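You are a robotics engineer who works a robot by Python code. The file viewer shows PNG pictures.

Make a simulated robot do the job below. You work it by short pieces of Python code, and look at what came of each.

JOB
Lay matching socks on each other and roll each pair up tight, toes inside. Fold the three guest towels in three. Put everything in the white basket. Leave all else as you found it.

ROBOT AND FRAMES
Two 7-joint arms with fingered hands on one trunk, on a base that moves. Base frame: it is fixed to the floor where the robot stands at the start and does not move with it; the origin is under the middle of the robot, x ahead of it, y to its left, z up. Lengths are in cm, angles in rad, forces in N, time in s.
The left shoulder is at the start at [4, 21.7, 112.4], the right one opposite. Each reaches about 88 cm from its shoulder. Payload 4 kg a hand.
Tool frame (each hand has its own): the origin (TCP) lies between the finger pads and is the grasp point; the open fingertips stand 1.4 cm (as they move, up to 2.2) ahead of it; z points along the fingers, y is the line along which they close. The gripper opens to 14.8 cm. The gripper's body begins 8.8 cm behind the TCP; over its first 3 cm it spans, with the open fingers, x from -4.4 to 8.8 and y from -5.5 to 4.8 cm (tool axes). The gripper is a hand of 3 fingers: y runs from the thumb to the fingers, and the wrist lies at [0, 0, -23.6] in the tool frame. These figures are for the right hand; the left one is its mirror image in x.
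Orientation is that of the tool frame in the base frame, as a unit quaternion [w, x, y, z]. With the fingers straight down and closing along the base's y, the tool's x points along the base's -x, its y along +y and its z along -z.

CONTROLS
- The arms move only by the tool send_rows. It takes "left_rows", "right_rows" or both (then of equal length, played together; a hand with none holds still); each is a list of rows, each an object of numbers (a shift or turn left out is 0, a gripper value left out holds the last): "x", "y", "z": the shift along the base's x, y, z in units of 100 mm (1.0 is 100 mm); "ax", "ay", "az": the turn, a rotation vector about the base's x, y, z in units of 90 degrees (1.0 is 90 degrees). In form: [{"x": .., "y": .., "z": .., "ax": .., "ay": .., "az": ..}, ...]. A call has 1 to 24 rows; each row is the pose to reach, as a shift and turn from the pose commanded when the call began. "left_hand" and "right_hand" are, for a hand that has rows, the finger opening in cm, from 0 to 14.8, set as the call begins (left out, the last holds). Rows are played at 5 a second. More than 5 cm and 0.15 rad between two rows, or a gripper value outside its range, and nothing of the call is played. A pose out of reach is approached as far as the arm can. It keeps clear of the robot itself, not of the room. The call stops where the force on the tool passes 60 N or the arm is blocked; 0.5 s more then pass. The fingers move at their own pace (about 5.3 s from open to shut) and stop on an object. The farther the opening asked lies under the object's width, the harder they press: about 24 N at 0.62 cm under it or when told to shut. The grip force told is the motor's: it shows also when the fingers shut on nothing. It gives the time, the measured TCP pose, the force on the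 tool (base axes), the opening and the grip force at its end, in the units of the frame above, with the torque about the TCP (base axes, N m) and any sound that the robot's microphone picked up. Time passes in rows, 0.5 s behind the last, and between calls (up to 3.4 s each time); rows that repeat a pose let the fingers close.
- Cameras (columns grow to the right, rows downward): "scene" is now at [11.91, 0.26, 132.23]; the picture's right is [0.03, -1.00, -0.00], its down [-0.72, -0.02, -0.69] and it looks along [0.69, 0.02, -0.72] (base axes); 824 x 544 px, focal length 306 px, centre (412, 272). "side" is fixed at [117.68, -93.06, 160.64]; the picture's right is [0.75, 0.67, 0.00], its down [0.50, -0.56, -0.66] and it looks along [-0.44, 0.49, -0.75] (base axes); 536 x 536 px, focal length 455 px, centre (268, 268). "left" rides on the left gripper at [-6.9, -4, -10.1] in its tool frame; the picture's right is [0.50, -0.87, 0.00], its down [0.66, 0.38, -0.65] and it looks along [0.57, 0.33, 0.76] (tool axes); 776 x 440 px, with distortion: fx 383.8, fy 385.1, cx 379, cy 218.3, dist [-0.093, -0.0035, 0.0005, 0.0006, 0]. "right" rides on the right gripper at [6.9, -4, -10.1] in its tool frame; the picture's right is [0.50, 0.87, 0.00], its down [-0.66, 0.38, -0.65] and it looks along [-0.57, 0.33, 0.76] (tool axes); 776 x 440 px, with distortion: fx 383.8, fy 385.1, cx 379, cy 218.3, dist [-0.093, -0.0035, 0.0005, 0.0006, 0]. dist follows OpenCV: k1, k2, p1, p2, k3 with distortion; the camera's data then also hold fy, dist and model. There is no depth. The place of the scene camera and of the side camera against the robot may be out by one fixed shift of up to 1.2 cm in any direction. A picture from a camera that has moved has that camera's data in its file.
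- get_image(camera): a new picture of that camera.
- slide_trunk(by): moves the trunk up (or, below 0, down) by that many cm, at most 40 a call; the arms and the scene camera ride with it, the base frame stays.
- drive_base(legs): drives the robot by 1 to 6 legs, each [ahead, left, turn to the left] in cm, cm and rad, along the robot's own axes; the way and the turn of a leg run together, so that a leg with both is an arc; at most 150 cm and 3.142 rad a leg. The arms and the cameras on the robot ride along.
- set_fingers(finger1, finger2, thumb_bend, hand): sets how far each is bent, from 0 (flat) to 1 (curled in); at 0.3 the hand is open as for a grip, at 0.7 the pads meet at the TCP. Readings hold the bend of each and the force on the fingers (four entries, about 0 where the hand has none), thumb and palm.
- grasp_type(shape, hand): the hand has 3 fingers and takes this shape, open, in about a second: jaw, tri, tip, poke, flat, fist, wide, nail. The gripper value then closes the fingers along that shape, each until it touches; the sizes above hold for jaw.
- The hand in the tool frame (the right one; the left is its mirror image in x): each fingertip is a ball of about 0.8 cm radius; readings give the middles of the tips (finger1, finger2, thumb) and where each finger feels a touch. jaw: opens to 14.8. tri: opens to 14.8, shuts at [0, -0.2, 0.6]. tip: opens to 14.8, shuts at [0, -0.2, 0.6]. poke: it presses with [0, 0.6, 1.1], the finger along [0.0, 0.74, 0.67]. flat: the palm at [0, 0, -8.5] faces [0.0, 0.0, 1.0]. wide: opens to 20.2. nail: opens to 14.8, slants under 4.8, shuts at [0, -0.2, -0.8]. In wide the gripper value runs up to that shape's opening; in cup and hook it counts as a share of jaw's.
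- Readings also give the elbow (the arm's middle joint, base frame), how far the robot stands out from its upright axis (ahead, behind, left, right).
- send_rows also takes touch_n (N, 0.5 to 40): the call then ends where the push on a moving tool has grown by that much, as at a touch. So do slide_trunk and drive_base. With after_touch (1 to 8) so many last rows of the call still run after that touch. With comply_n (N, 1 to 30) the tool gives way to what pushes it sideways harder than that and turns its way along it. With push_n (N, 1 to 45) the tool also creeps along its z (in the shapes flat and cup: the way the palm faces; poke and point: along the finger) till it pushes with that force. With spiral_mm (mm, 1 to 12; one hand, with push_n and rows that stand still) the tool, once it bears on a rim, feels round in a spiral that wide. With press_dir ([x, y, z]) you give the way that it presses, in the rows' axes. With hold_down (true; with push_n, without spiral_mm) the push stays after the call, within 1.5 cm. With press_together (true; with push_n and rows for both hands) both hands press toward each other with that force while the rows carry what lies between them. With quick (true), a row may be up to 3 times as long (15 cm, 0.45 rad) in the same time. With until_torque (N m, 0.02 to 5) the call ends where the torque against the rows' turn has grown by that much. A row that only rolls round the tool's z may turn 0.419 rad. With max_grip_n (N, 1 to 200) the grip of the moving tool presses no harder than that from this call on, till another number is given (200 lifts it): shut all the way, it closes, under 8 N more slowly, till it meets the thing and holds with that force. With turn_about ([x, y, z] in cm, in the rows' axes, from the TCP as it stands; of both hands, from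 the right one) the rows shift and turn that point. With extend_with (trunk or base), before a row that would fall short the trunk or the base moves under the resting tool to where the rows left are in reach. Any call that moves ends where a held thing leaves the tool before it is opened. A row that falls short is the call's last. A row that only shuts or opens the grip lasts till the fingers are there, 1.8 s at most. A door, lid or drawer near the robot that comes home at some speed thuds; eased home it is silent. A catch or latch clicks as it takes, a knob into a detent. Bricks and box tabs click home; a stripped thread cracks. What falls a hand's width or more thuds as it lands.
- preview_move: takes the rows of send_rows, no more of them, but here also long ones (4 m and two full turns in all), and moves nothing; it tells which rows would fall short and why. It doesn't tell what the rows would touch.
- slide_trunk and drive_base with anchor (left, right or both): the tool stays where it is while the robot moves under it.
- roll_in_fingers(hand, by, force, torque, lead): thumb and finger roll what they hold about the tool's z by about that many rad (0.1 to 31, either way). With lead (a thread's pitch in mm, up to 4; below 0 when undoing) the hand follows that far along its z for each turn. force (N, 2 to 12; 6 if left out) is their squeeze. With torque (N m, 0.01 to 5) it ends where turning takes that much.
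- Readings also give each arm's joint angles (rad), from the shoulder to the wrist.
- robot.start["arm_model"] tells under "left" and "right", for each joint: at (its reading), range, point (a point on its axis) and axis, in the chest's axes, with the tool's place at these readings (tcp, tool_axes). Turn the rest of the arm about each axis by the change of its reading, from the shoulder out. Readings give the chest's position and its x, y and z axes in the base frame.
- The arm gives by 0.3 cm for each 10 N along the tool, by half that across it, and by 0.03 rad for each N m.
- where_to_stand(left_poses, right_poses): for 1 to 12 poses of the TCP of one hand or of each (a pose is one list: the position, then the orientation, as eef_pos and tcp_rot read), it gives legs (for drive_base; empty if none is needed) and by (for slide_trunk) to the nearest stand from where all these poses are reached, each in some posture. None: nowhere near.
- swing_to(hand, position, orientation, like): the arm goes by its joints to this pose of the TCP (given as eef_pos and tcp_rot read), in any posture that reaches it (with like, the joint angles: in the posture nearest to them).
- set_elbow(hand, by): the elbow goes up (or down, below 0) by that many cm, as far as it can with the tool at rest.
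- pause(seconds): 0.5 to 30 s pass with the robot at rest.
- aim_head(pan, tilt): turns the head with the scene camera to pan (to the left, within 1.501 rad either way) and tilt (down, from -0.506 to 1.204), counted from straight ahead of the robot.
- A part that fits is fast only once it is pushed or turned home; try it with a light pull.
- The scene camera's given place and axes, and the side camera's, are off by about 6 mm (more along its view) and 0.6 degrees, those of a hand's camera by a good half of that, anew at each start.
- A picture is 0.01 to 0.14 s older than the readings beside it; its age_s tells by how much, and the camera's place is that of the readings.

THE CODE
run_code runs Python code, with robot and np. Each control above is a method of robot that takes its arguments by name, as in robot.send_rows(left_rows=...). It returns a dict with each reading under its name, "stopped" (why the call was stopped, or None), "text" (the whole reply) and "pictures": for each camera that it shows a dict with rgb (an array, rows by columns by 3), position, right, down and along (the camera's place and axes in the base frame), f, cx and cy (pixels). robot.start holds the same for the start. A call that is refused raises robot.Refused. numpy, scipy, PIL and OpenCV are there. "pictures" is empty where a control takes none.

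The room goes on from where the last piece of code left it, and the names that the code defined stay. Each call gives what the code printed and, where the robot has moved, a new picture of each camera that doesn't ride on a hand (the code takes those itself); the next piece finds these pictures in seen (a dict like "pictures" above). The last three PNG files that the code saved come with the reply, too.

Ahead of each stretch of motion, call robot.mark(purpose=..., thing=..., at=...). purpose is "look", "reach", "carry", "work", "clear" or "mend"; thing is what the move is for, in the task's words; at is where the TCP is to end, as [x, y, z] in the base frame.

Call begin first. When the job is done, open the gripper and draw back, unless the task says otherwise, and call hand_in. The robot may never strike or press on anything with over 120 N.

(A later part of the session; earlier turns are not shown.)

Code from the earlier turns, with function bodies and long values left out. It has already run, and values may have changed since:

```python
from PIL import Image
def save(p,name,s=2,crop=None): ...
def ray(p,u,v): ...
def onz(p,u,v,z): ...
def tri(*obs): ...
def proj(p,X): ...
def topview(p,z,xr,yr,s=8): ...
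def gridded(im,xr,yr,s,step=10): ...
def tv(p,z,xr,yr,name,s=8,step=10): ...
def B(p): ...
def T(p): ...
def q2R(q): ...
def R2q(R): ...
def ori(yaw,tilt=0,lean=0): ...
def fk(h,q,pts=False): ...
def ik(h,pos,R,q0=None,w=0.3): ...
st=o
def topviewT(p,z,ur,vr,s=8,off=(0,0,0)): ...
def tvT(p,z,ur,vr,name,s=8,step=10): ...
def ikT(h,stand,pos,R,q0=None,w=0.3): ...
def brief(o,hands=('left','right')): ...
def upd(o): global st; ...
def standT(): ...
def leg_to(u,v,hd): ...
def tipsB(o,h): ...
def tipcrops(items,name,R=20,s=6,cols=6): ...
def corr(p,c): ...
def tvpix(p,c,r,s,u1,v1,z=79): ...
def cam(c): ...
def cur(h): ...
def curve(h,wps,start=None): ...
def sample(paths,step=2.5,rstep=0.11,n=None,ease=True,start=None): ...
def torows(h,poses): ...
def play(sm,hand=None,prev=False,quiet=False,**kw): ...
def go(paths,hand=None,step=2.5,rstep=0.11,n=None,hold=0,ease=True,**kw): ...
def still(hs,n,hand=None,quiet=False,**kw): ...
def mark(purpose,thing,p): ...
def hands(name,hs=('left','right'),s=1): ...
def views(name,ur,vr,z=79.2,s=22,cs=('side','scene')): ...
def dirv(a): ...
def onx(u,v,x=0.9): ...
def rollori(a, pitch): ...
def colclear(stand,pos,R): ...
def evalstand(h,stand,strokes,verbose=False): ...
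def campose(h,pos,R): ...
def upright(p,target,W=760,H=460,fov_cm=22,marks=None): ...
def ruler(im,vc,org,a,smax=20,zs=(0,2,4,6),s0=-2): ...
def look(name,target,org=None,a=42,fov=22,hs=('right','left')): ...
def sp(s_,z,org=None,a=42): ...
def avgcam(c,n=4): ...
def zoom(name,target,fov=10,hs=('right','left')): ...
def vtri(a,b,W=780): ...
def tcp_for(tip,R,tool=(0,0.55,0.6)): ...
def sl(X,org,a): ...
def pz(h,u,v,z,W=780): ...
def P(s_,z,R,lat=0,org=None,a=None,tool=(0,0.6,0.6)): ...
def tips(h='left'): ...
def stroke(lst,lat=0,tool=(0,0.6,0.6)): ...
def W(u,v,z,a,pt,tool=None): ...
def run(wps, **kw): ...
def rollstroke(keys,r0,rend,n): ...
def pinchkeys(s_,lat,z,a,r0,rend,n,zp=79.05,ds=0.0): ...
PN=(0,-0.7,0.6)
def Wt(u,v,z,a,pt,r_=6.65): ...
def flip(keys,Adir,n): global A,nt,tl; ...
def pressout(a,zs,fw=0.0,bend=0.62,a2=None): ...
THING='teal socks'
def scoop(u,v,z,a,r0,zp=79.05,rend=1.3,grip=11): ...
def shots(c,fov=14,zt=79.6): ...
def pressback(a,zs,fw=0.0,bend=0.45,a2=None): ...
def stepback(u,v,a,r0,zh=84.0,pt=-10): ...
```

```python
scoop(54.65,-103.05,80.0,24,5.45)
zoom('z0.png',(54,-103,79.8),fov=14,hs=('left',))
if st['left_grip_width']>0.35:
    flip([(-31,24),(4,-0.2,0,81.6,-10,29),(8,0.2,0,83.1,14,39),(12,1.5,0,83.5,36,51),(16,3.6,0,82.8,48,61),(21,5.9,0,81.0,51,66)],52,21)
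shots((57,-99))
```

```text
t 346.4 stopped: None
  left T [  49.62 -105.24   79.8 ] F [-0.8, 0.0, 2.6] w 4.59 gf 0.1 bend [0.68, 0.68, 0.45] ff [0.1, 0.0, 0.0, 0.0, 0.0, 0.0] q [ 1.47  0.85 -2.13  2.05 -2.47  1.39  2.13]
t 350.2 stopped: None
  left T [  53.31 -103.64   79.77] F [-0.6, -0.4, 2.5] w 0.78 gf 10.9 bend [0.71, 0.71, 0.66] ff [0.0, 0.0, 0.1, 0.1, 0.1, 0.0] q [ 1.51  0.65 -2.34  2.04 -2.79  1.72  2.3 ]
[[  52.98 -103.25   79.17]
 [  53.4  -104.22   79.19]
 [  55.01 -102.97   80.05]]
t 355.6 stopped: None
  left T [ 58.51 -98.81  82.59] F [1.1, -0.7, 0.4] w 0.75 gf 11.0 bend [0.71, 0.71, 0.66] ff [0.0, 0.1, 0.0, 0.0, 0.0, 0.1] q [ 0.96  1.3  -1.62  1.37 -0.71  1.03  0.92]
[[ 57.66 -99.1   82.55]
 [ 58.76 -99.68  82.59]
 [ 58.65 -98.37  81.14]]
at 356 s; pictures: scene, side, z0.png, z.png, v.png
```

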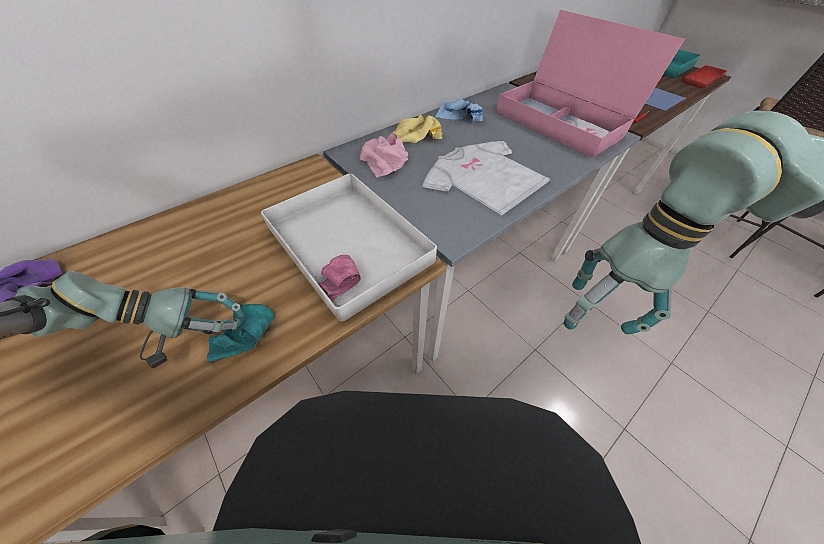

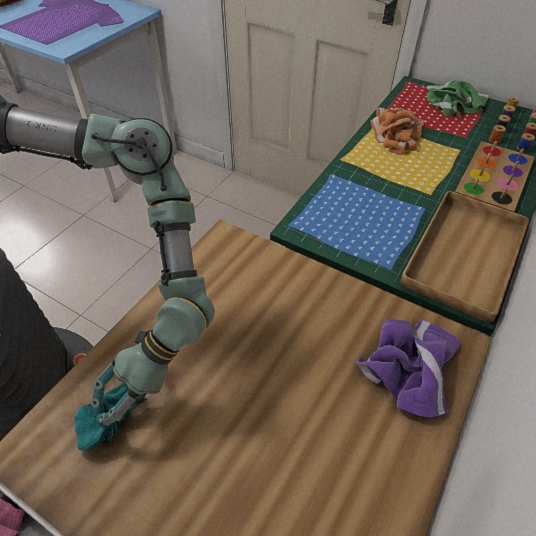

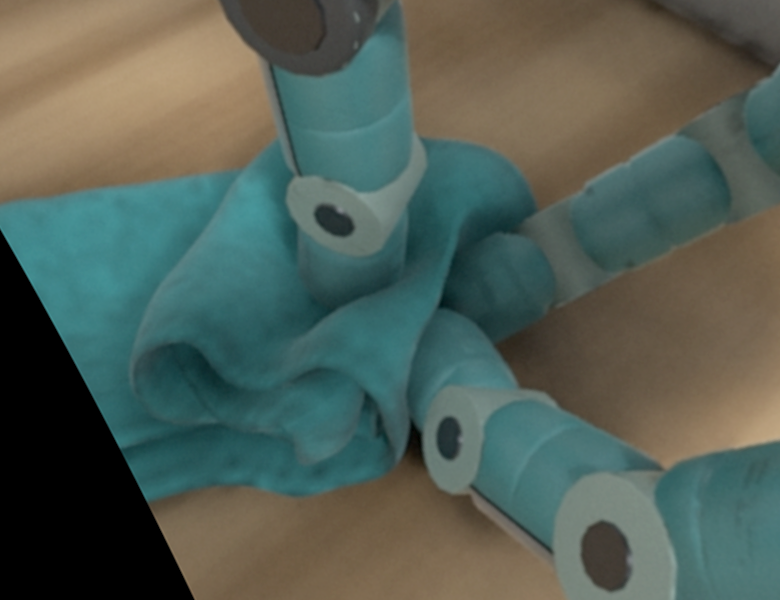

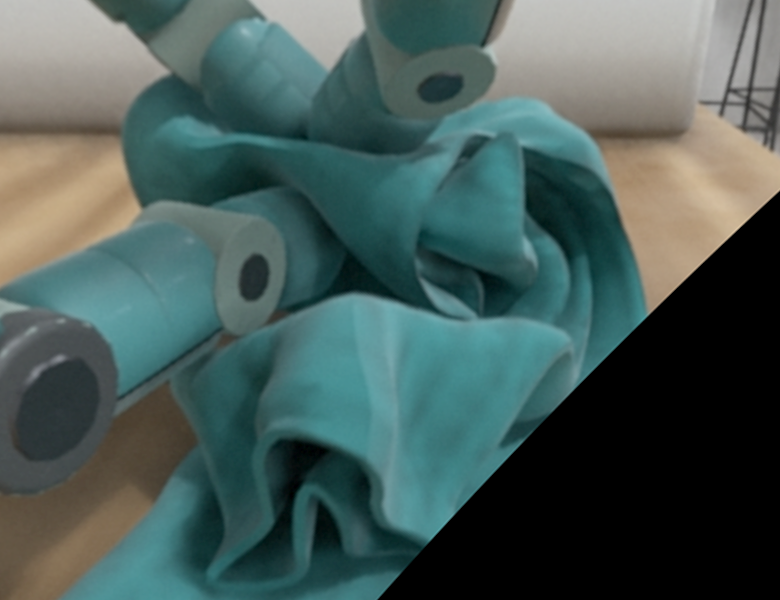

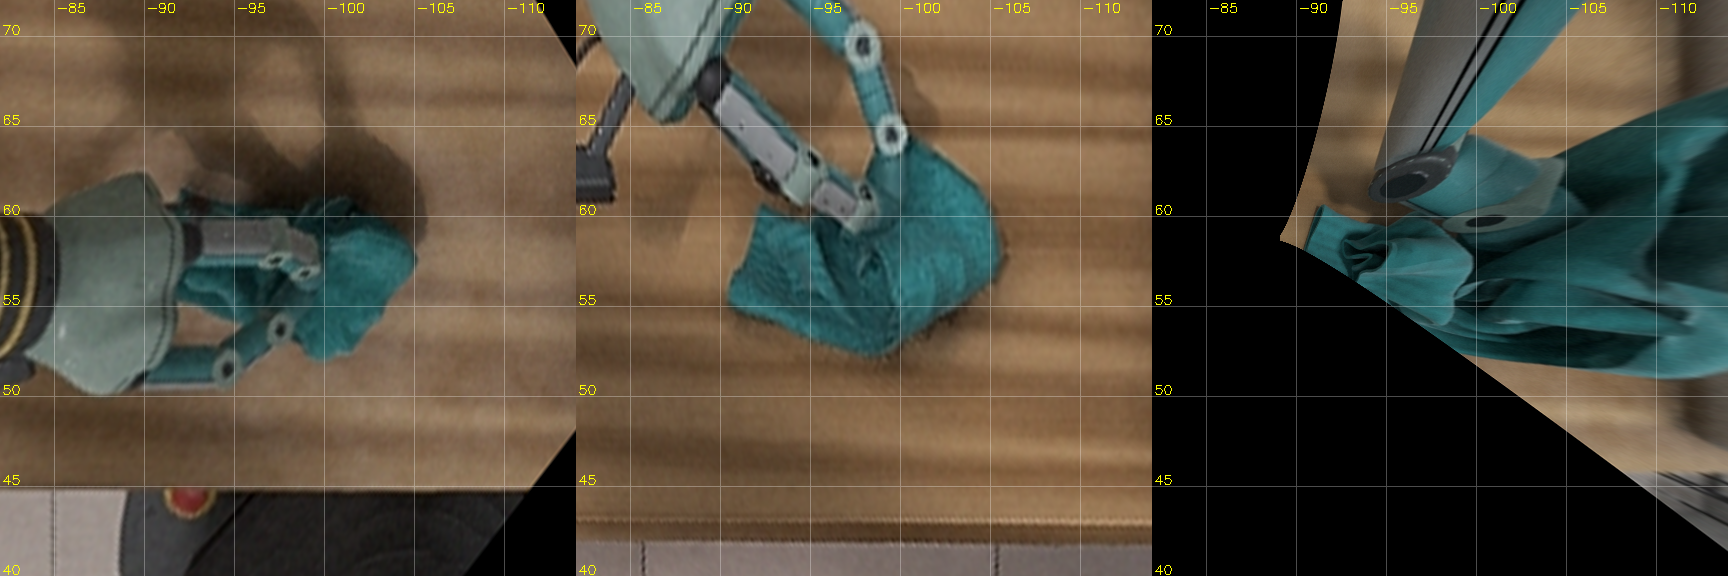

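```python
def pressback(a,zs,dv=(0,0),bend=0.45,a2=None):
    tp=T(tipsB(st,'left'));c=(tp[0]+tp[1])/2;a2=a if a2 is None else a2
    p_,R_=cur('left');tool=R_.inv().apply(c-p_);z0=c[2]
    wps=[W(c[0]+dv[0]*f,c[1]+dv[1]*f,z0+(zs-z0)*g,a+(a2-a)*f,pt,tool) for f,g,pt in ((0.45,0.1,38),(0.85,0.45,16),(1,0.8,-2),(1,1,-14))]
    mark('work',THING,wps[-1][0])
    run(wps,step=0.7,rstep=0.14)
    upd(robot.set_fingers(finger1=0.68,finger2=0.68,thumb_bend=bend,hand='left'));brief(st,('left',));print(T(tipsB(st,'left')).round(2))
pressback(66,80.2,dv=(-1.2,0.9),bend=0.44,a2=66)
zoom('z0.png',(56.5,-99,79.8),fov=14,hs=('left',))
stepback(56.3,-99.5,52,5.6,zh=84.8)
shots((56.5,-99))
```

```text
t 358.8 stopped: None
  left T [ 57.06 -98.5   81.11] F [-0.6, -0.9, 3.7] w 0.75 gf 11.4 bend [0.71, 0.71, 0.66] ff [0.0, 0.0, 0.1, 0.0, 0.1, 0.0] q [ 1.54  0.97 -2.14  1.85 -2.28  1.46  2.44]
t 360.3 stopped: None
  left T [ 57.12 -98.41  81.05] F [0.5, 0.3, 3.9] w 3.26 gf 0.1 bend [0.7, 0.7, 0.53] ff [0.0, 0.0, 0.0, 0.1, 0.0, 0.0] q [ 1.54  0.97 -2.14  1.85 -2.29  1.47  2.45]
[[ 56.39 -98.39  80.48]
 [ 57.74 -98.98  80.52]
 [ 58.94 -94.48  81.42]]
t 363.9 stopped: None
  left T [  52.75 -103.9    84.24] F [-0.4, -0.1, 0.2] w 4.73 gf 0.0 bend [0.68, 0.68, 0.45] ff [0.0, 0.0, 0.0, 0.0, 0.1, 0.1] q [ 1.6   0.9  -2.12  1.99 -2.28  1.48  2.38]
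[[  51.79 -103.57   83.59]
 [  53.22 -104.87   83.58]
 [  56.17  -99.44   84.58]]
at 364 s; pictures: scene, side, z0.png, z.png, v.png
```

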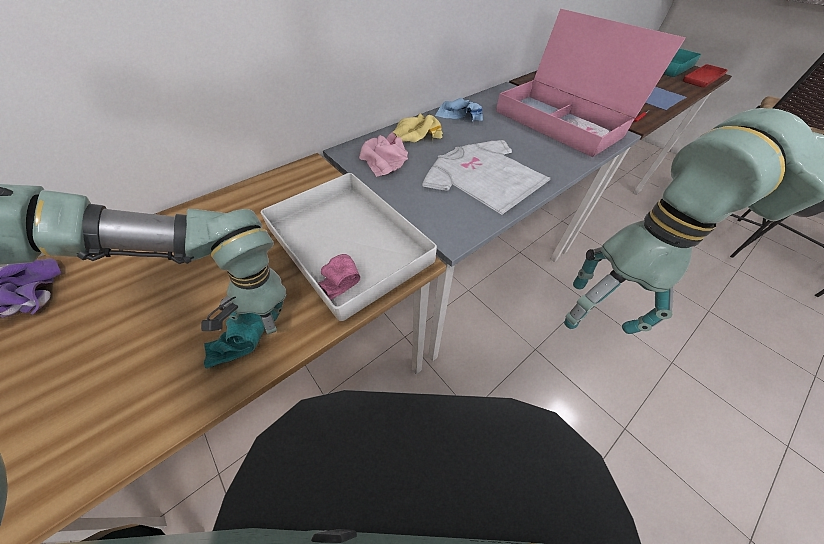

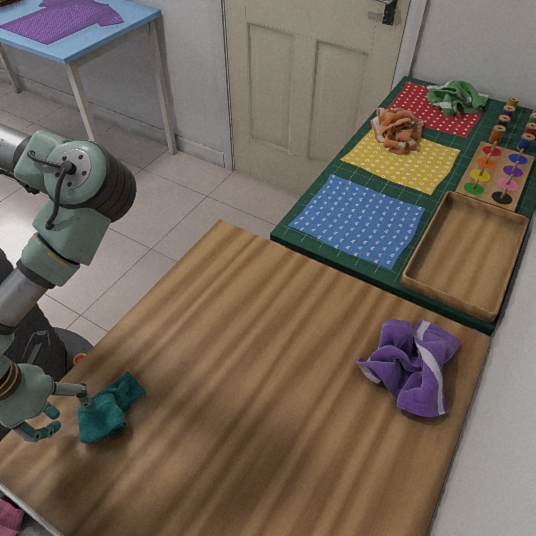

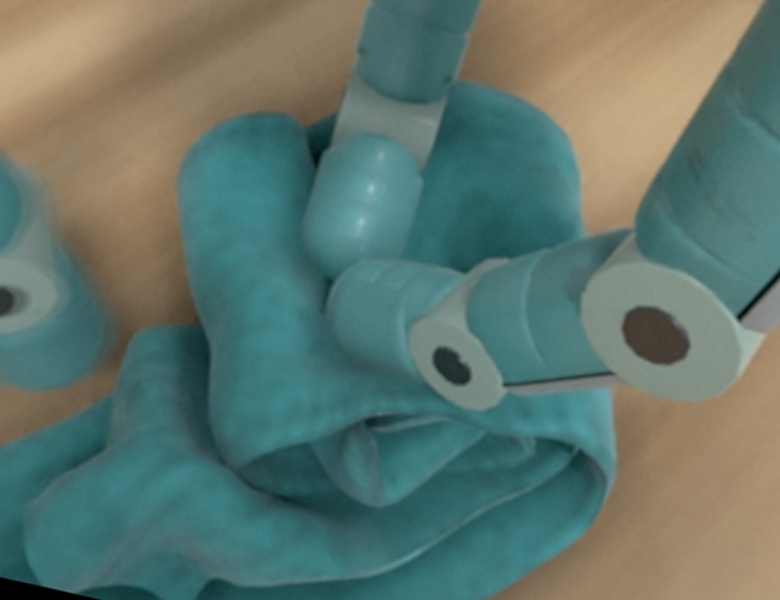

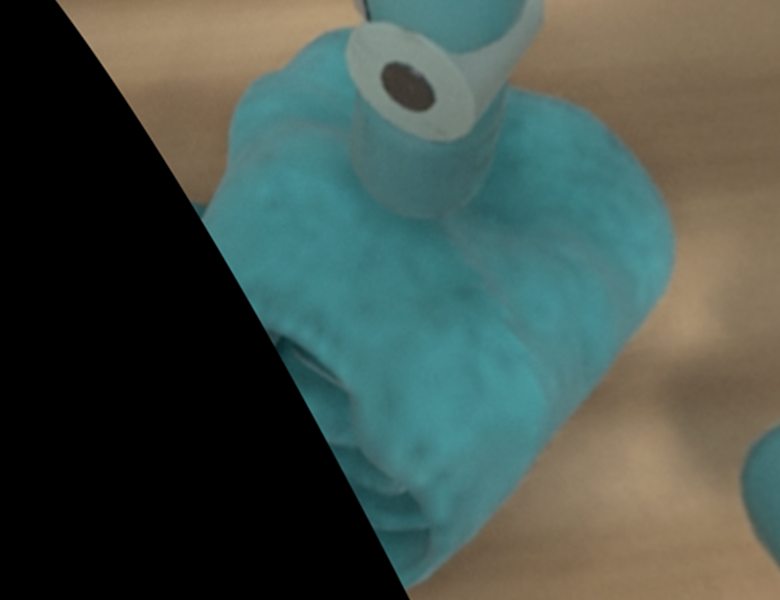

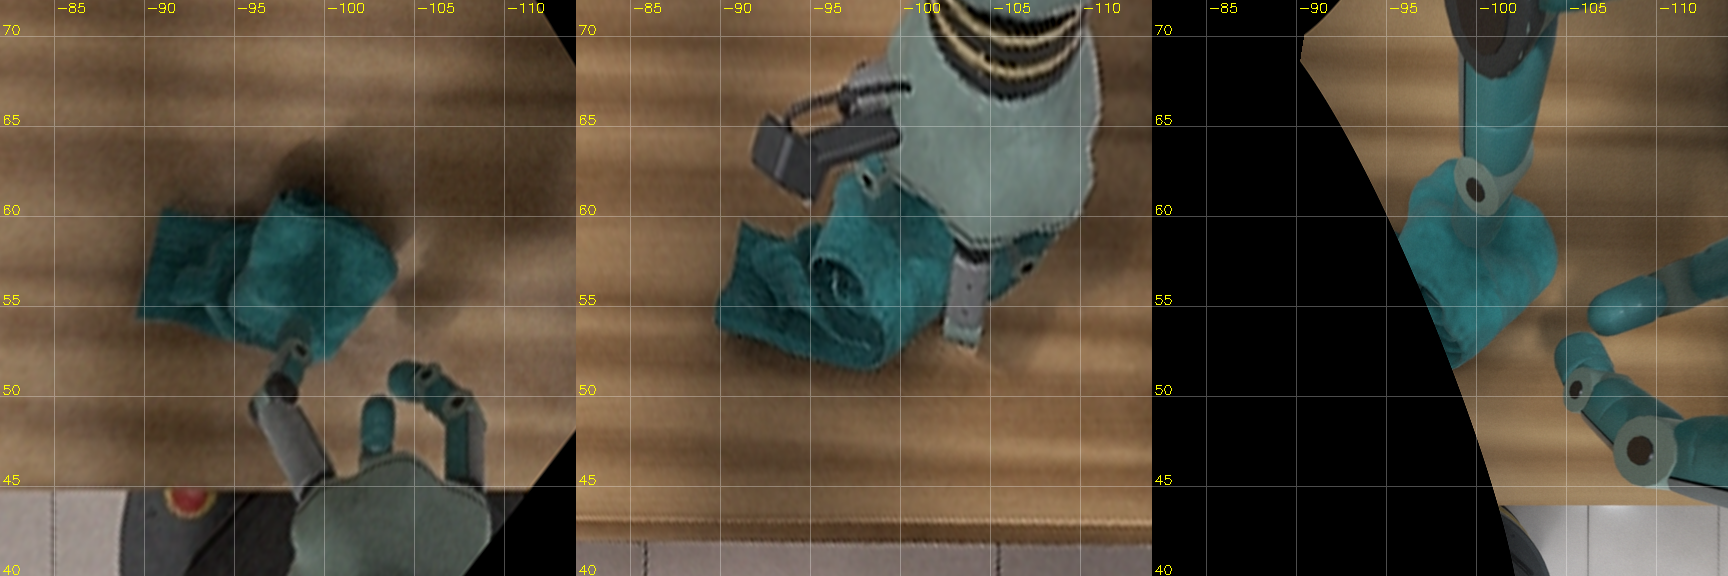

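```python
scoop(56.8,-99.2,80.2,48,5.6)
shots((56.5,-99))
strokes=[((69,-129,90),75,-15),((70,-136,85),80,0),((70,-135.5,84.5),90,20),((69.5,-131,82.5),103,46),((69.5,-131,81.5),100,10),((69,-122.5,81.3),92,-16),
 ((56,-129,80.2),75,-10),((57,-125.5,80.2),75,-32),((57,-130,87),75,-15),((57,-134,84.5),80,15),((57,-130,82.5),100,46),((57,-130,81.5),98,10),((56,-122.5,81.3),92,-16)]
res=[]
for u in (6,10,14):
    for v in (-108,-114,-120,-126):
        for hd in (-42,-30,-18):
            res.append((round(evalstand('left',(u,v,hd,122),strokes),2),u,v,hd))
res.sort();print(res[:12])
evalstand('left',(res[0][1],res[0][2],res[0][3],122),strokes,True)
```

```text
t 366.0 stopped: None
  left T [  53.11 -103.32   79.84] F [-1.3, 0.0, 3.3] w 4.79 gf 0.1 bend [0.68, 0.68, 0.44] ff [0.0, 0.0, 0.0, 0.1, 0.1, 0.0] q [ 1.51  0.87 -2.16  1.93 -2.35  1.39  2.39]
t 369.8 stopped: None
  left T [  55.89 -100.29   79.84] F [-0.7, -0.7, 3.0] w 0.71 gf 11.1 bend [0.71, 0.71, 0.66] ff [0.0, 0.0, 0.0, 0.0, 0.0, 0.0] q [ 1.52  0.58 -2.38  1.84 -2.56  1.78  2.48]
[[  55.49  -99.93   79.19]
 [  56.39 -100.72   79.19]
 [  57.08  -99.02   80.32]]
[(0.01, 6, -126, -42), (0.01, 6, -126, -30), (0.01, 6, -126, -18), (0.01, 6, -120, -42), (0.01, 6, -120, -30), (0.01, 6, -114, -42), (0.01, 10, -126, -30), (0.01, 10, -126, -18), (0.01, 10, -120, -42), (0.01, 10, -120, -30), (0.01, 10, -120, -18), (0.01, 10, -114, -42)]
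   (69, -129, 90) 75 -15 [ 1.26  0.92 -1.39  1.59 -2.63  2.18  1.92] 0.0 31.7
   (70, -136, 85) 80 0 [ 1.2   0.85 -1.38  1.4  -2.33  1.74  2.14] 0.0 34.4
   (70, -135.5, 84.5) 90 20 [ 1.12  1.05 -1.39  1.54 -1.99  1.22  2.41] 0.0 33.9
   (69.5, -131, 82.5) 103 46 [ 0.93  1.3  -1.54  1.69 -1.43  0.29  2.5 ] 0.0 32.0
   (69.5, -131, 81.5) 100 10 [ 1.09  1.06 -1.42  1.57 -2.16  1.34  2.62] 0.0 32.7
   (69, -122.5, 81.3) 92 -16 [ 1.11  1.   -1.45  1.5  -2.49  1.9   2.26] 0.0 33.1
   (56, -129, 80.2) 75 -10 [ 1.06  0.95 -1.5   1.96 -2.59  1.87  2.5 ] 0.0 19.1
   (57, -125.5, 80.2) 75 -32 [ 1.14  0.79 -1.68  1.83 -2.81  2.3   2.32] 0.0 18.8
   (57, -130, 87) 75 -15 [ 1.18  0.91 -1.44  1.98 -2.64  2.2   2.33] 0.0 20.0
   (57, -134, 84.5) 80 15 [ 1.08  1.11 -1.44  2.01 -2.24  1.33  2.66] 0.0 22.0
   (57, -130, 82.5) 100 46 [-0.19  1.21 -0.36  2.1  -2.3   0.6   2.95] 0.01 21.2
   (57, -130, 81.5) 98 10 [ 0.88  1.14 -1.29  2.06 -2.44  1.45  2.95] 0.0 20.5
   (56, -122.5, 81.3) 92 -16 [ 1.05  1.06 -1.51  2.   -2.56  1.96  2.68] 0.0 20.1
at 370 s; pictures: scene, side, z.png, v.png
```

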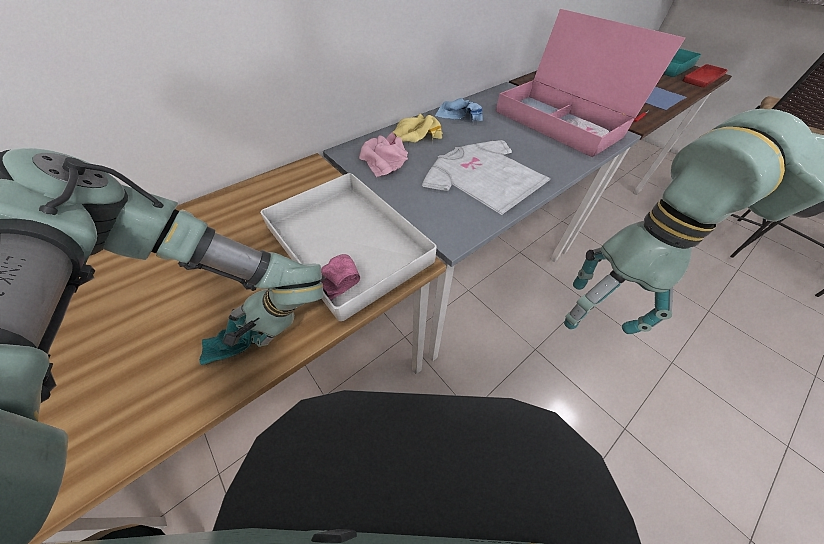

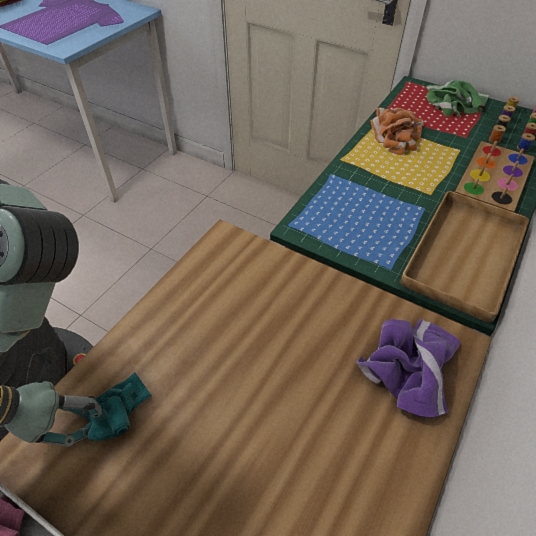

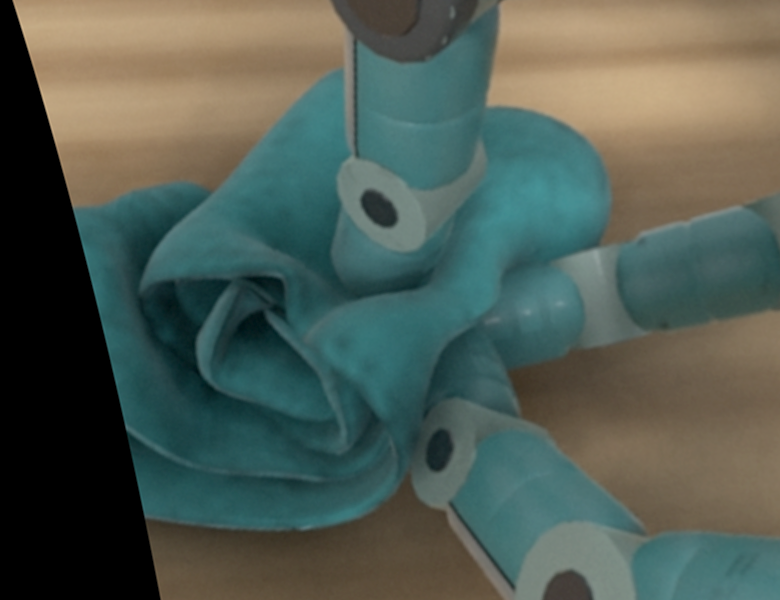

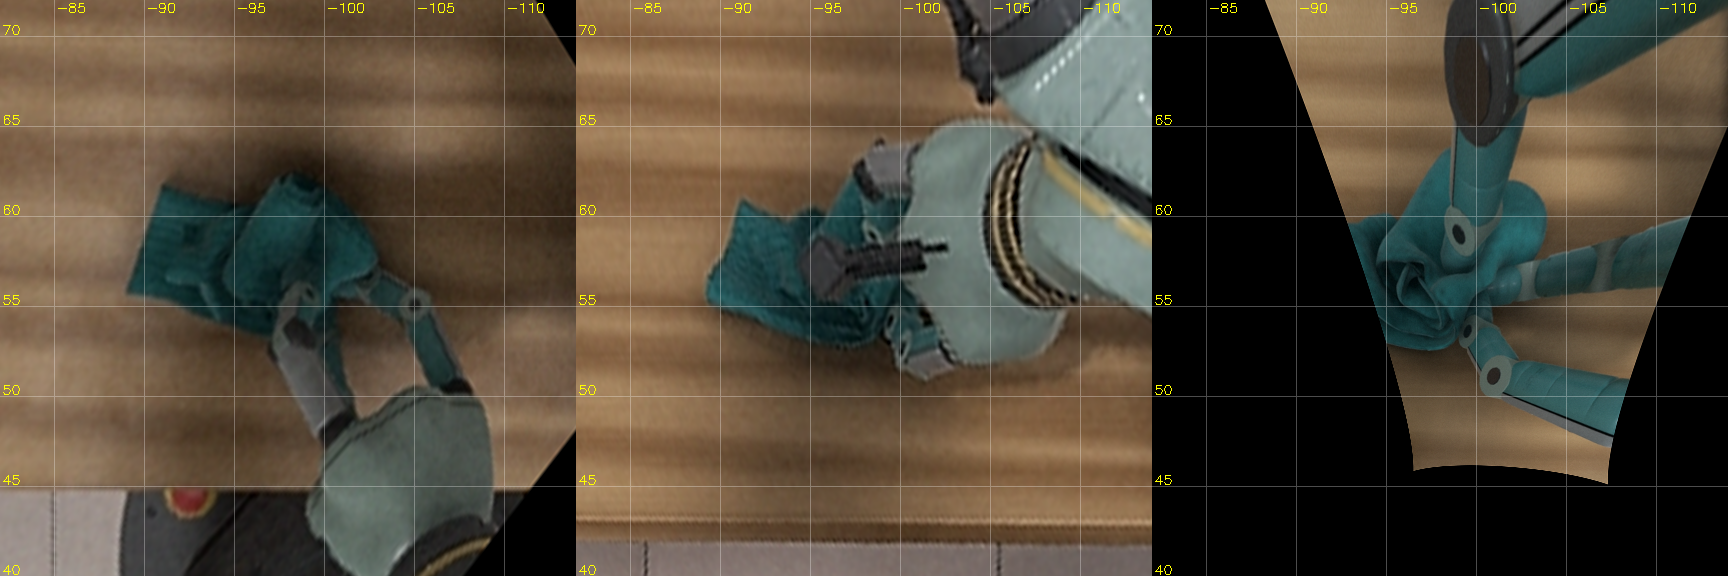

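```python
wps=[W(56.8,-99.2,84,50,-22,PN),W(58.5,-104,98,60,-10,PN)]
mark('carry',THING,(67,-114,98))
go({'left':wps},step=2.0)
lg=leg_to(8,-120,-30);print(lg)
upd(robot.drive_base(legs=[lg]));print(st['stopped'],standT(),cur('left')[0],cur('right')[0],st['left_grip_width'])
im=np.hstack([tvT(cam('scene'),z,(40,90),(-150,-100),None,14,5) for z in (78.4,84.5)]);Image.fromarray(im).save('v.png')
p_,R_=cur('left')
zoom('z.png',p_+[0,0,-4],fov=22,hs=('left',))
im,vc=upright(avgcam('scene'),p_+[0,0,-4],W=780,H=600,fov_cm=26);Image.fromarray(im).save('s.png')
```

```text
t 372.8 stopped: None
  left T [  58.13 -104.64   98.36] F [-0.6, 0.3, -0.7] w 0.68 gf 11.1 bend [0.71, 0.7, 0.66] ff [0.0, 0.0, 0.0, 0.0, 0.0, 0.0] q [ 1.94  0.93 -2.1   1.87 -2.04  1.73  2.13]
[18.239616904306562, -12.346762266279466, 0.21440122440170123]
None (np.float64(7.59), np.float64(-120.17), np.float64(-29.97), 122.11) [  64.85988533 -112.22717039   98.39      ] [  27.51513817 -160.97514737  100.05      ] 0.65
at 376 s; pictures: scene, side, v.png, z.png, s.png
```

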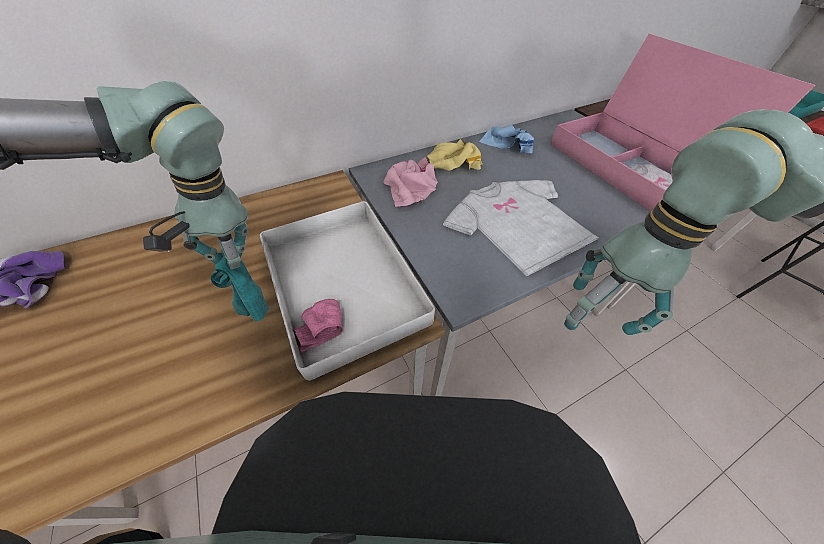

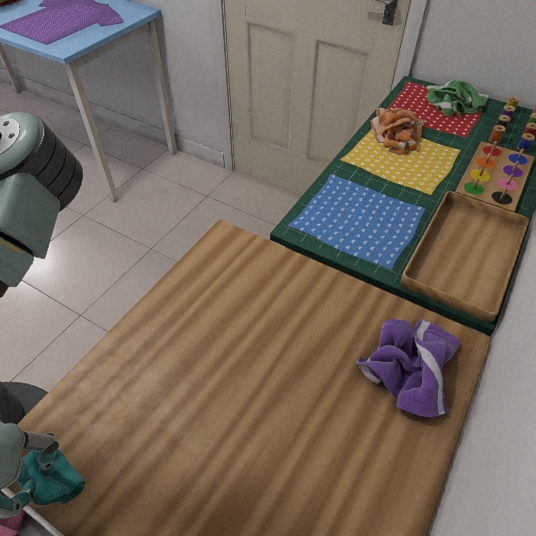

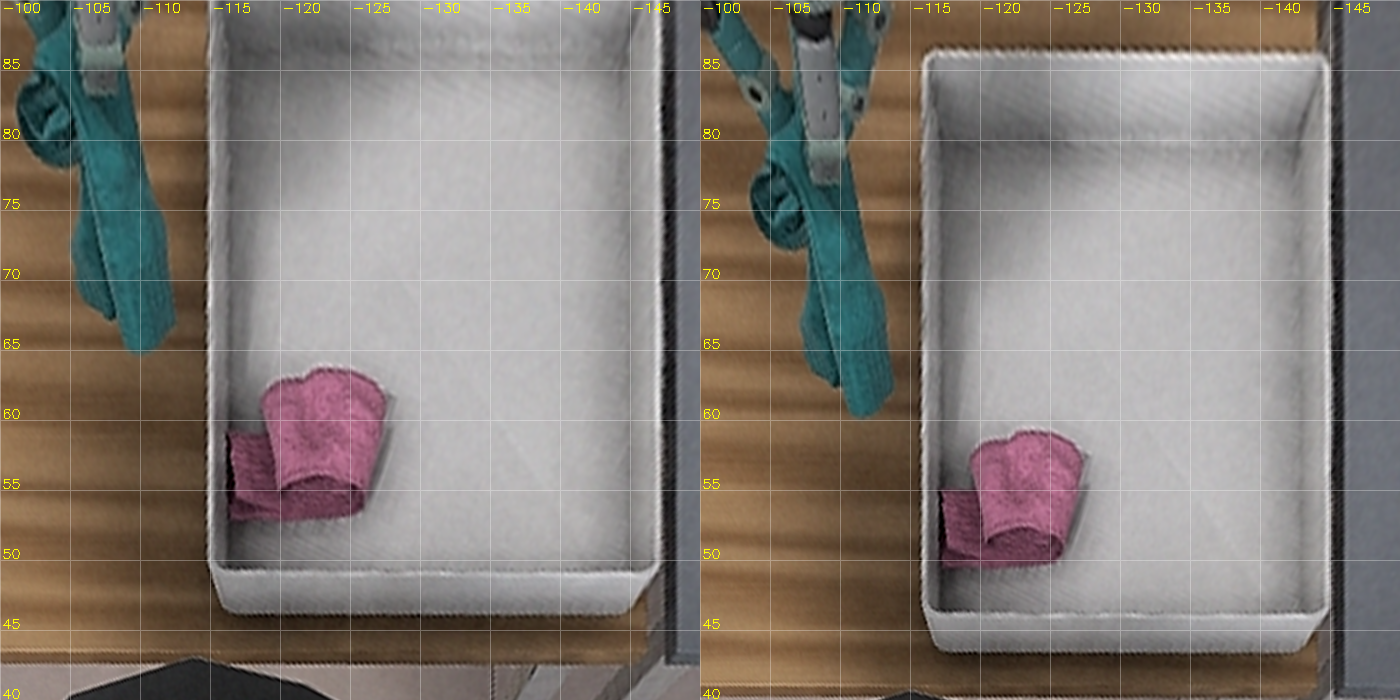

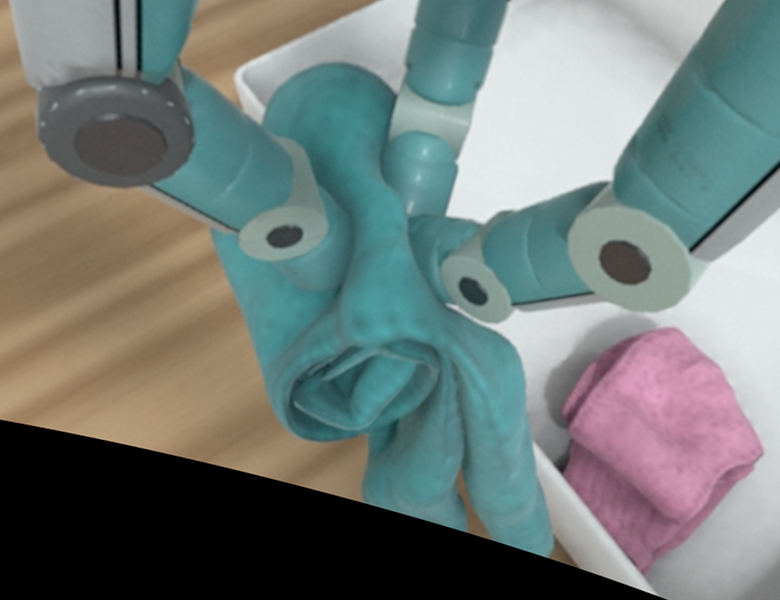

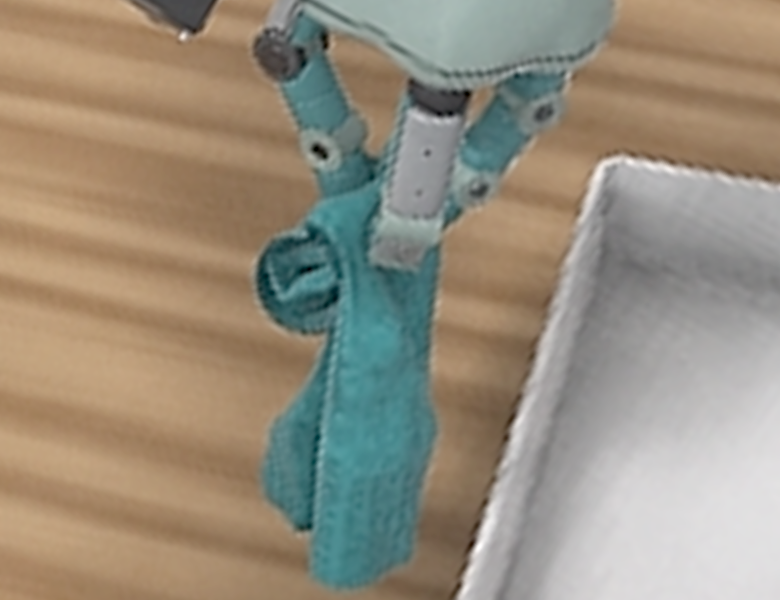

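```python
wps=[W(66.5,-114.5,101.3,74,-10,PN),W(69.7,-123.5,99.5,75,-12,PN),W(70,-126.0,91.8,75,-14,PN),W(70.6,-131,87.5,77,-8,PN),W(71.3,-135.5,85.0,80,5,PN)]
w2=[W(71.3,-135.3,84.4,88,25,PN),W(71.1,-133.3,83.5,97,42,PN),W(70.8,-130.8,82.2,102,46,PN)]
r=go({'left':wps+w2},step=1.7,prev=True)
if 'every row is in reach' in r['text']:
    mark('carry',THING,wps[-1][0])
    go({'left':wps},step=1.7)
    zoom('z.png',(70,-132,80.5),fov=20,hs=('left',))
    im,vc=upright(avgcam('scene'),(70,-132,80.5),W=780,H=600,fov_cm=26);Image.fromarray(im).save('s.png')
    tvT(cam('scene'),79,(48,88),(-147,-113),'v.png',20,5)
```

```text
30 rows; every row is in reach
left fingertips at the last pose, as now bent (base frame): [[93.2, -116.6, 83.0], [94.1, -116.2, 83.0], [93.2, -115.2, 81.5]]
t 381.2 stopped: None
  left T [  71.19 -136.24   85.6 ] F [-0.4, -0.6, -0.4] w 0.65 gf 10.5 bend [0.71, 0.71, 0.66] ff [0.0, 0.1, 0.0, 0.0, 0.1, 0.0] q [ 1.45  0.38 -1.8   0.99 -1.87  1.42  2.11]
at 382 s; pictures: scene, side, z.png, s.png, v.png
```

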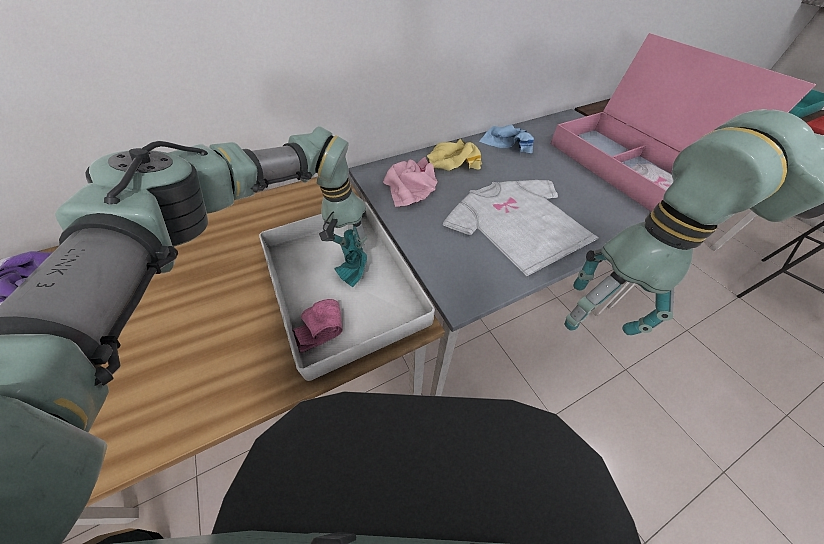

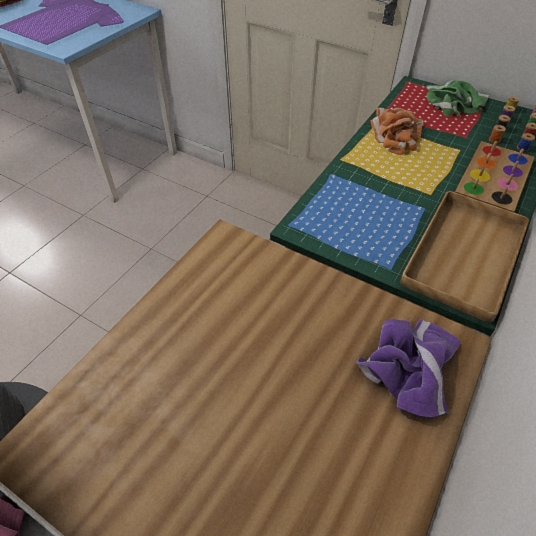

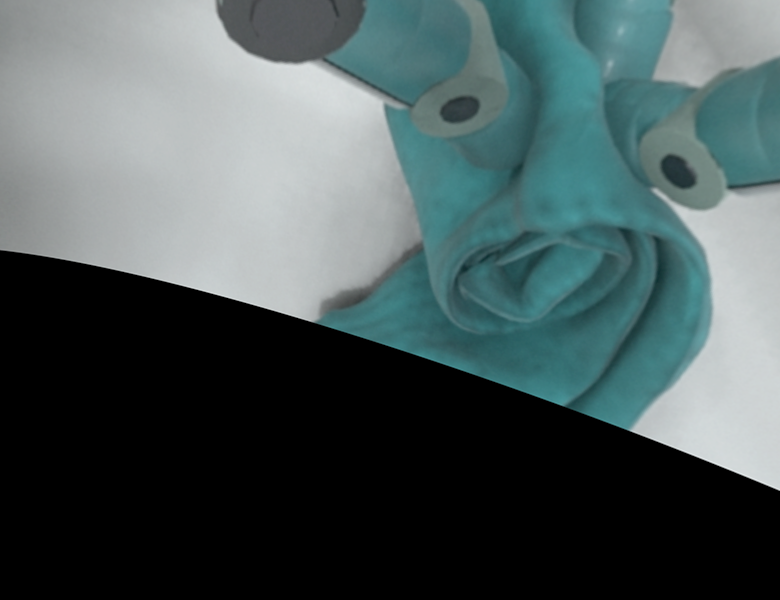

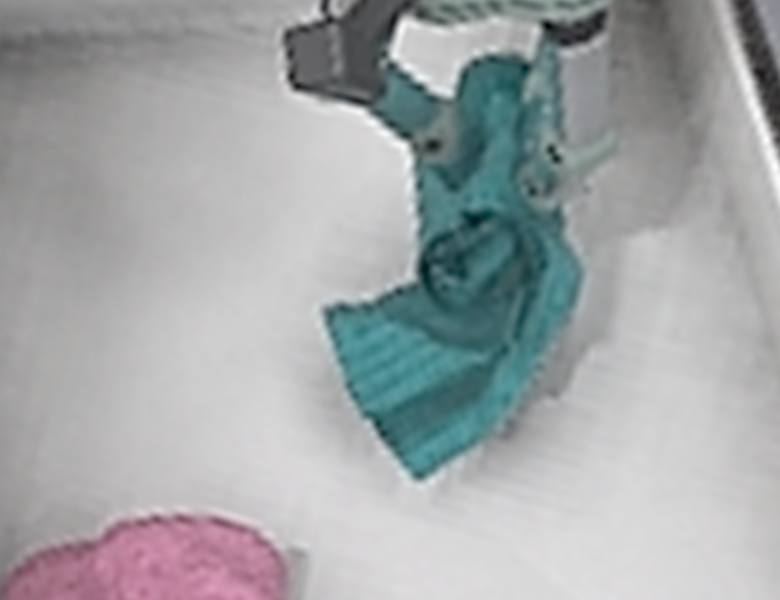

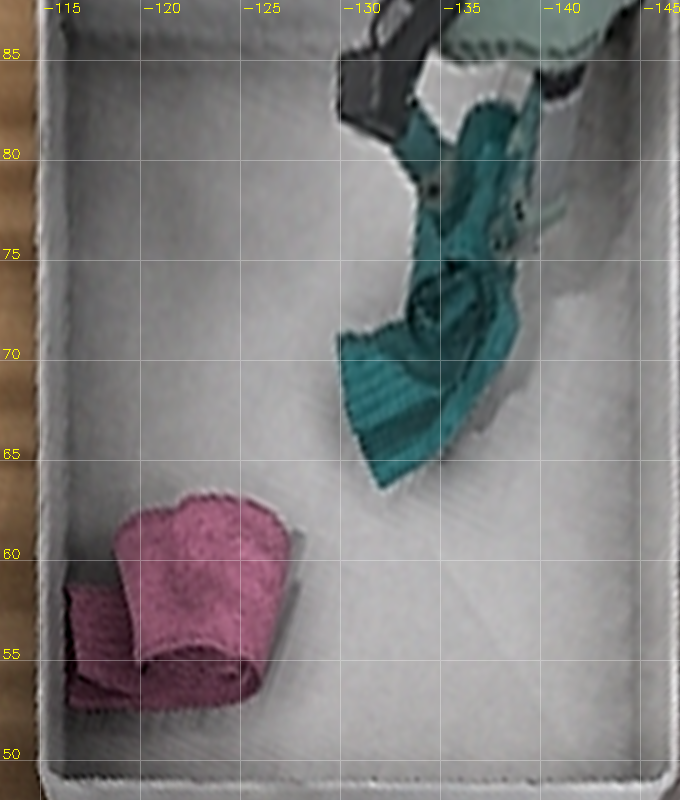

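```python
w2=[W(71.1,-135.3,84.0,86,24,PN),W(70.6,-133.6,83.2,96,41,PN),W(69.8,-131.2,82.2,102,46,PN)]
mark('work',THING,w2[-1][0])
go({'left':w2},step=0.6,rstep=0.09)
print(T(tipsB(st,'left')).round(2))
zoom('z.png',(69,-132,80.5),fov=16,hs=('left',))
im,vc=upright(avgcam('scene'),(69,-132,80.5),W=780,H=600,fov_cm=26);Image.fromarray(im).save('s.png')
tvT(cam('scene'),79.5,(48,88),(-147,-113),'v.png',20,5)
```

```text
t 385.4 stopped: None
  left T [  69.84 -131.21   83.17] F [0.4, -0.1, 0.1] w 0.65 gf 10.3 bend [0.7, 0.71, 0.66] ff [0.0, 0.1, 0.1, 0.1, 0.0, 0.0] q [ 0.99  0.88 -1.4   1.53 -1.83  0.58  2.66]
[[  69.44 -131.99   83.04]
 [  70.5  -131.76   83.14]
 [  69.71 -130.57   81.72]]
at 386 s; pictures: scene, side, z.png, s.png, v.png
```

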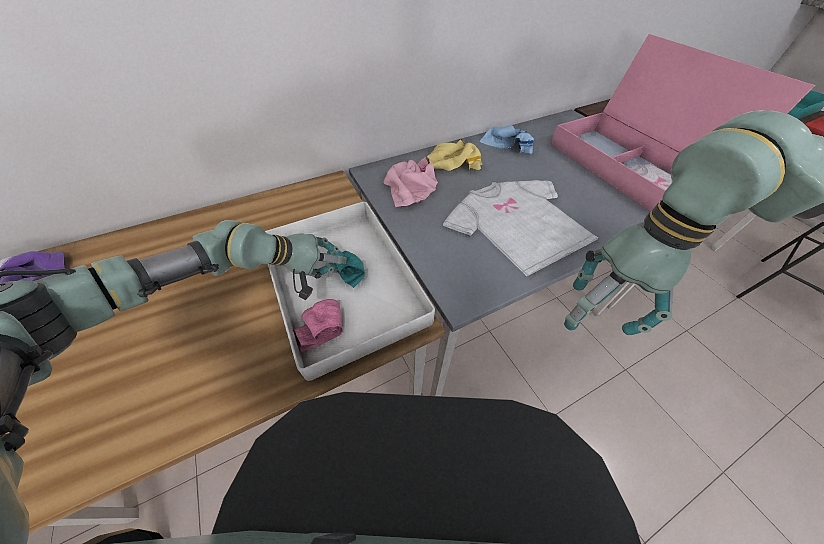

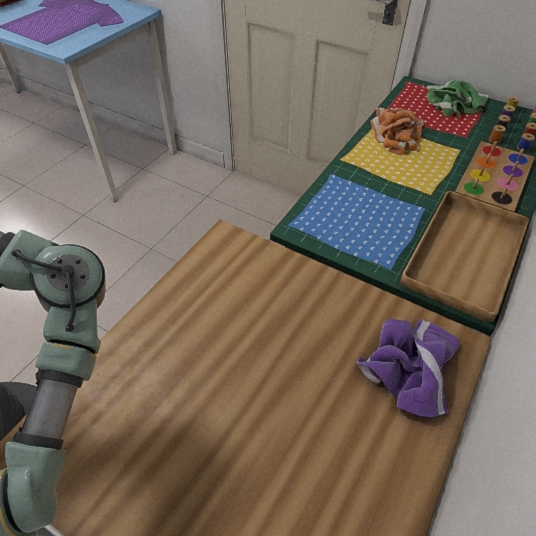

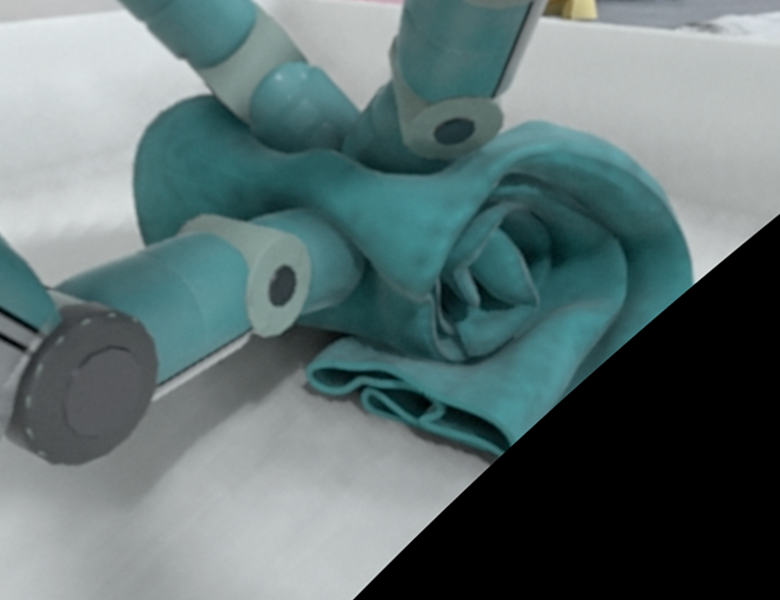

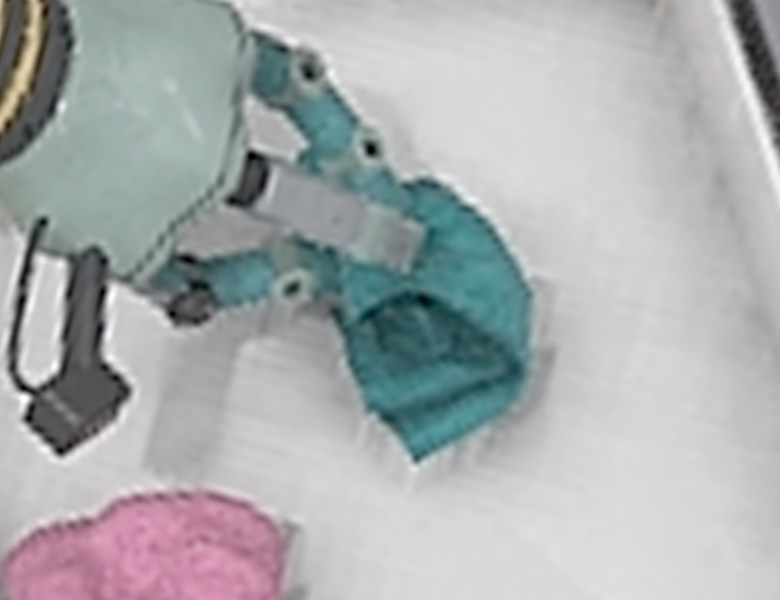

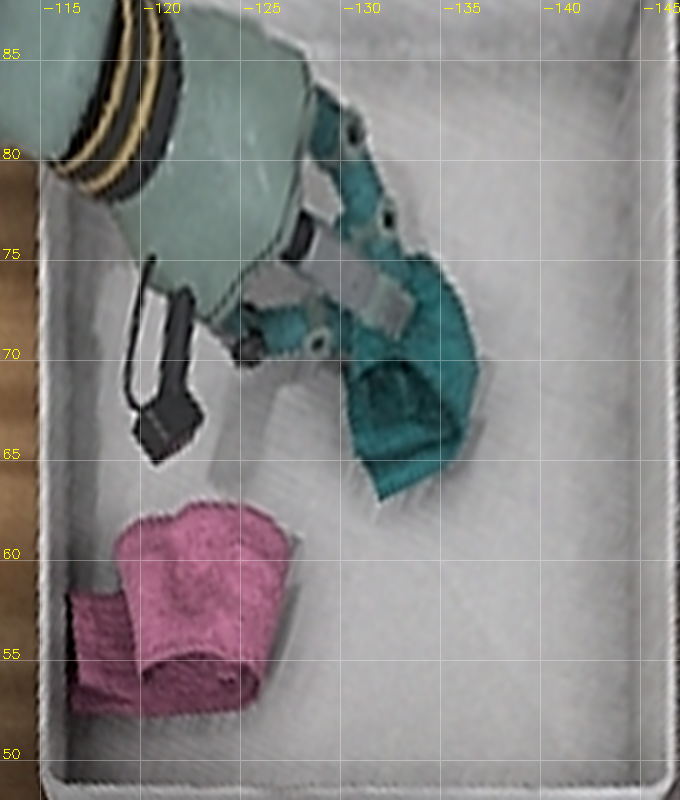

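```python
tp=T(tipsB(st,'left'));c=(tp[0]+tp[1])/2;p_,R_=cur('left');tool=R_.inv().apply(c-p_)
wps=[W(69.7,-130.7,82.4,102,36,tool),W(69.6,-130.2,81.7,100,16,tool),W(69.8,-129.3,81.3,98,-3,tool),W(71.3,-125,81.3,95,-15,tool),W(72,-121.7,81.3,93,-20,tool)]
r=go({'left':wps},step=0.9,rstep=0.13,prev=True)
if 'every row is in reach' in r['text']:
    mark('carry',THING,wps[-1][0])
    run(wps,step=0.9,rstep=0.13)
    zoom('z0.png',(71,-122,80.5),fov=16,hs=('left',))
    p_,R_=cur('left')
    mark('clear',THING,p_+[0,0,8])
    upd(robot.set_fingers(finger1=0.69,finger2=0.69,thumb_bend=0.57,hand='left'));brief(st,('left',));print(T(tipsB(st,'left')).round(2))
    run([(p_+[0,0,2.5],R_),(p_+[-1,-1.0,7.5],rollori(90,-17))],step=1.2)
    zoom('z.png',(71,-122,80.5),fov=16,hs=('left',))
    im=np.hstack([tvT(cam(k),80,(48,88),(-140,-113),None,20,5) for k in ('scene','left')]);Image.fromarray(im).save('v.png')
```

```text
17 rows; every row is in reach
left fingertips at the last pose, as now bent (base frame): [[92.3, -106.7, 81.2], [93.4, -106.5, 81.3], [92.5, -104.8, 81.9]]
t 389.8 stopped: None
  left T [  72.02 -121.56   82.04] F [-0.3, -1.2, 1.9] w 0.61 gf 10.7 bend [0.71, 0.71, 0.67] ff [0.0, 0.0, 0.0, 0.0, 0.0, 0.1] q [ 1.45  0.42 -2.03  0.99 -2.04  1.69  2.22]
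t 390.9 stopped: None
  left T [  72.02 -121.52   82.03] F [-0.1, -0.2, 1.4] w 2.18 gf 0.1 bend [0.7, 0.7, 0.57] ff [0.1, 0.0, 0.0, 0.1, 0.0, 0.1] q [ 1.45  0.42 -2.03  0.99 -2.04  1.69  2.22]
[[  71.36 -121.73   81.46]
 [  72.73 -121.65   81.31]
 [  71.78 -118.2    82.65]]
t 393.7 stopped: None
  left T [  70.97 -122.54   89.43] F [0.0, 0.0, -0.4] w 2.45 gf 0.1 bend [0.69, 0.69, 0.56] ff [0.0, 0.1, 0.1, 0.0, 0.0, 0.0] q [ 1.61  0.51 -2.01  1.23 -2.04  1.76  2.24]
at 394 s; pictures: scene, side, z0.png, z.png, v.png
```

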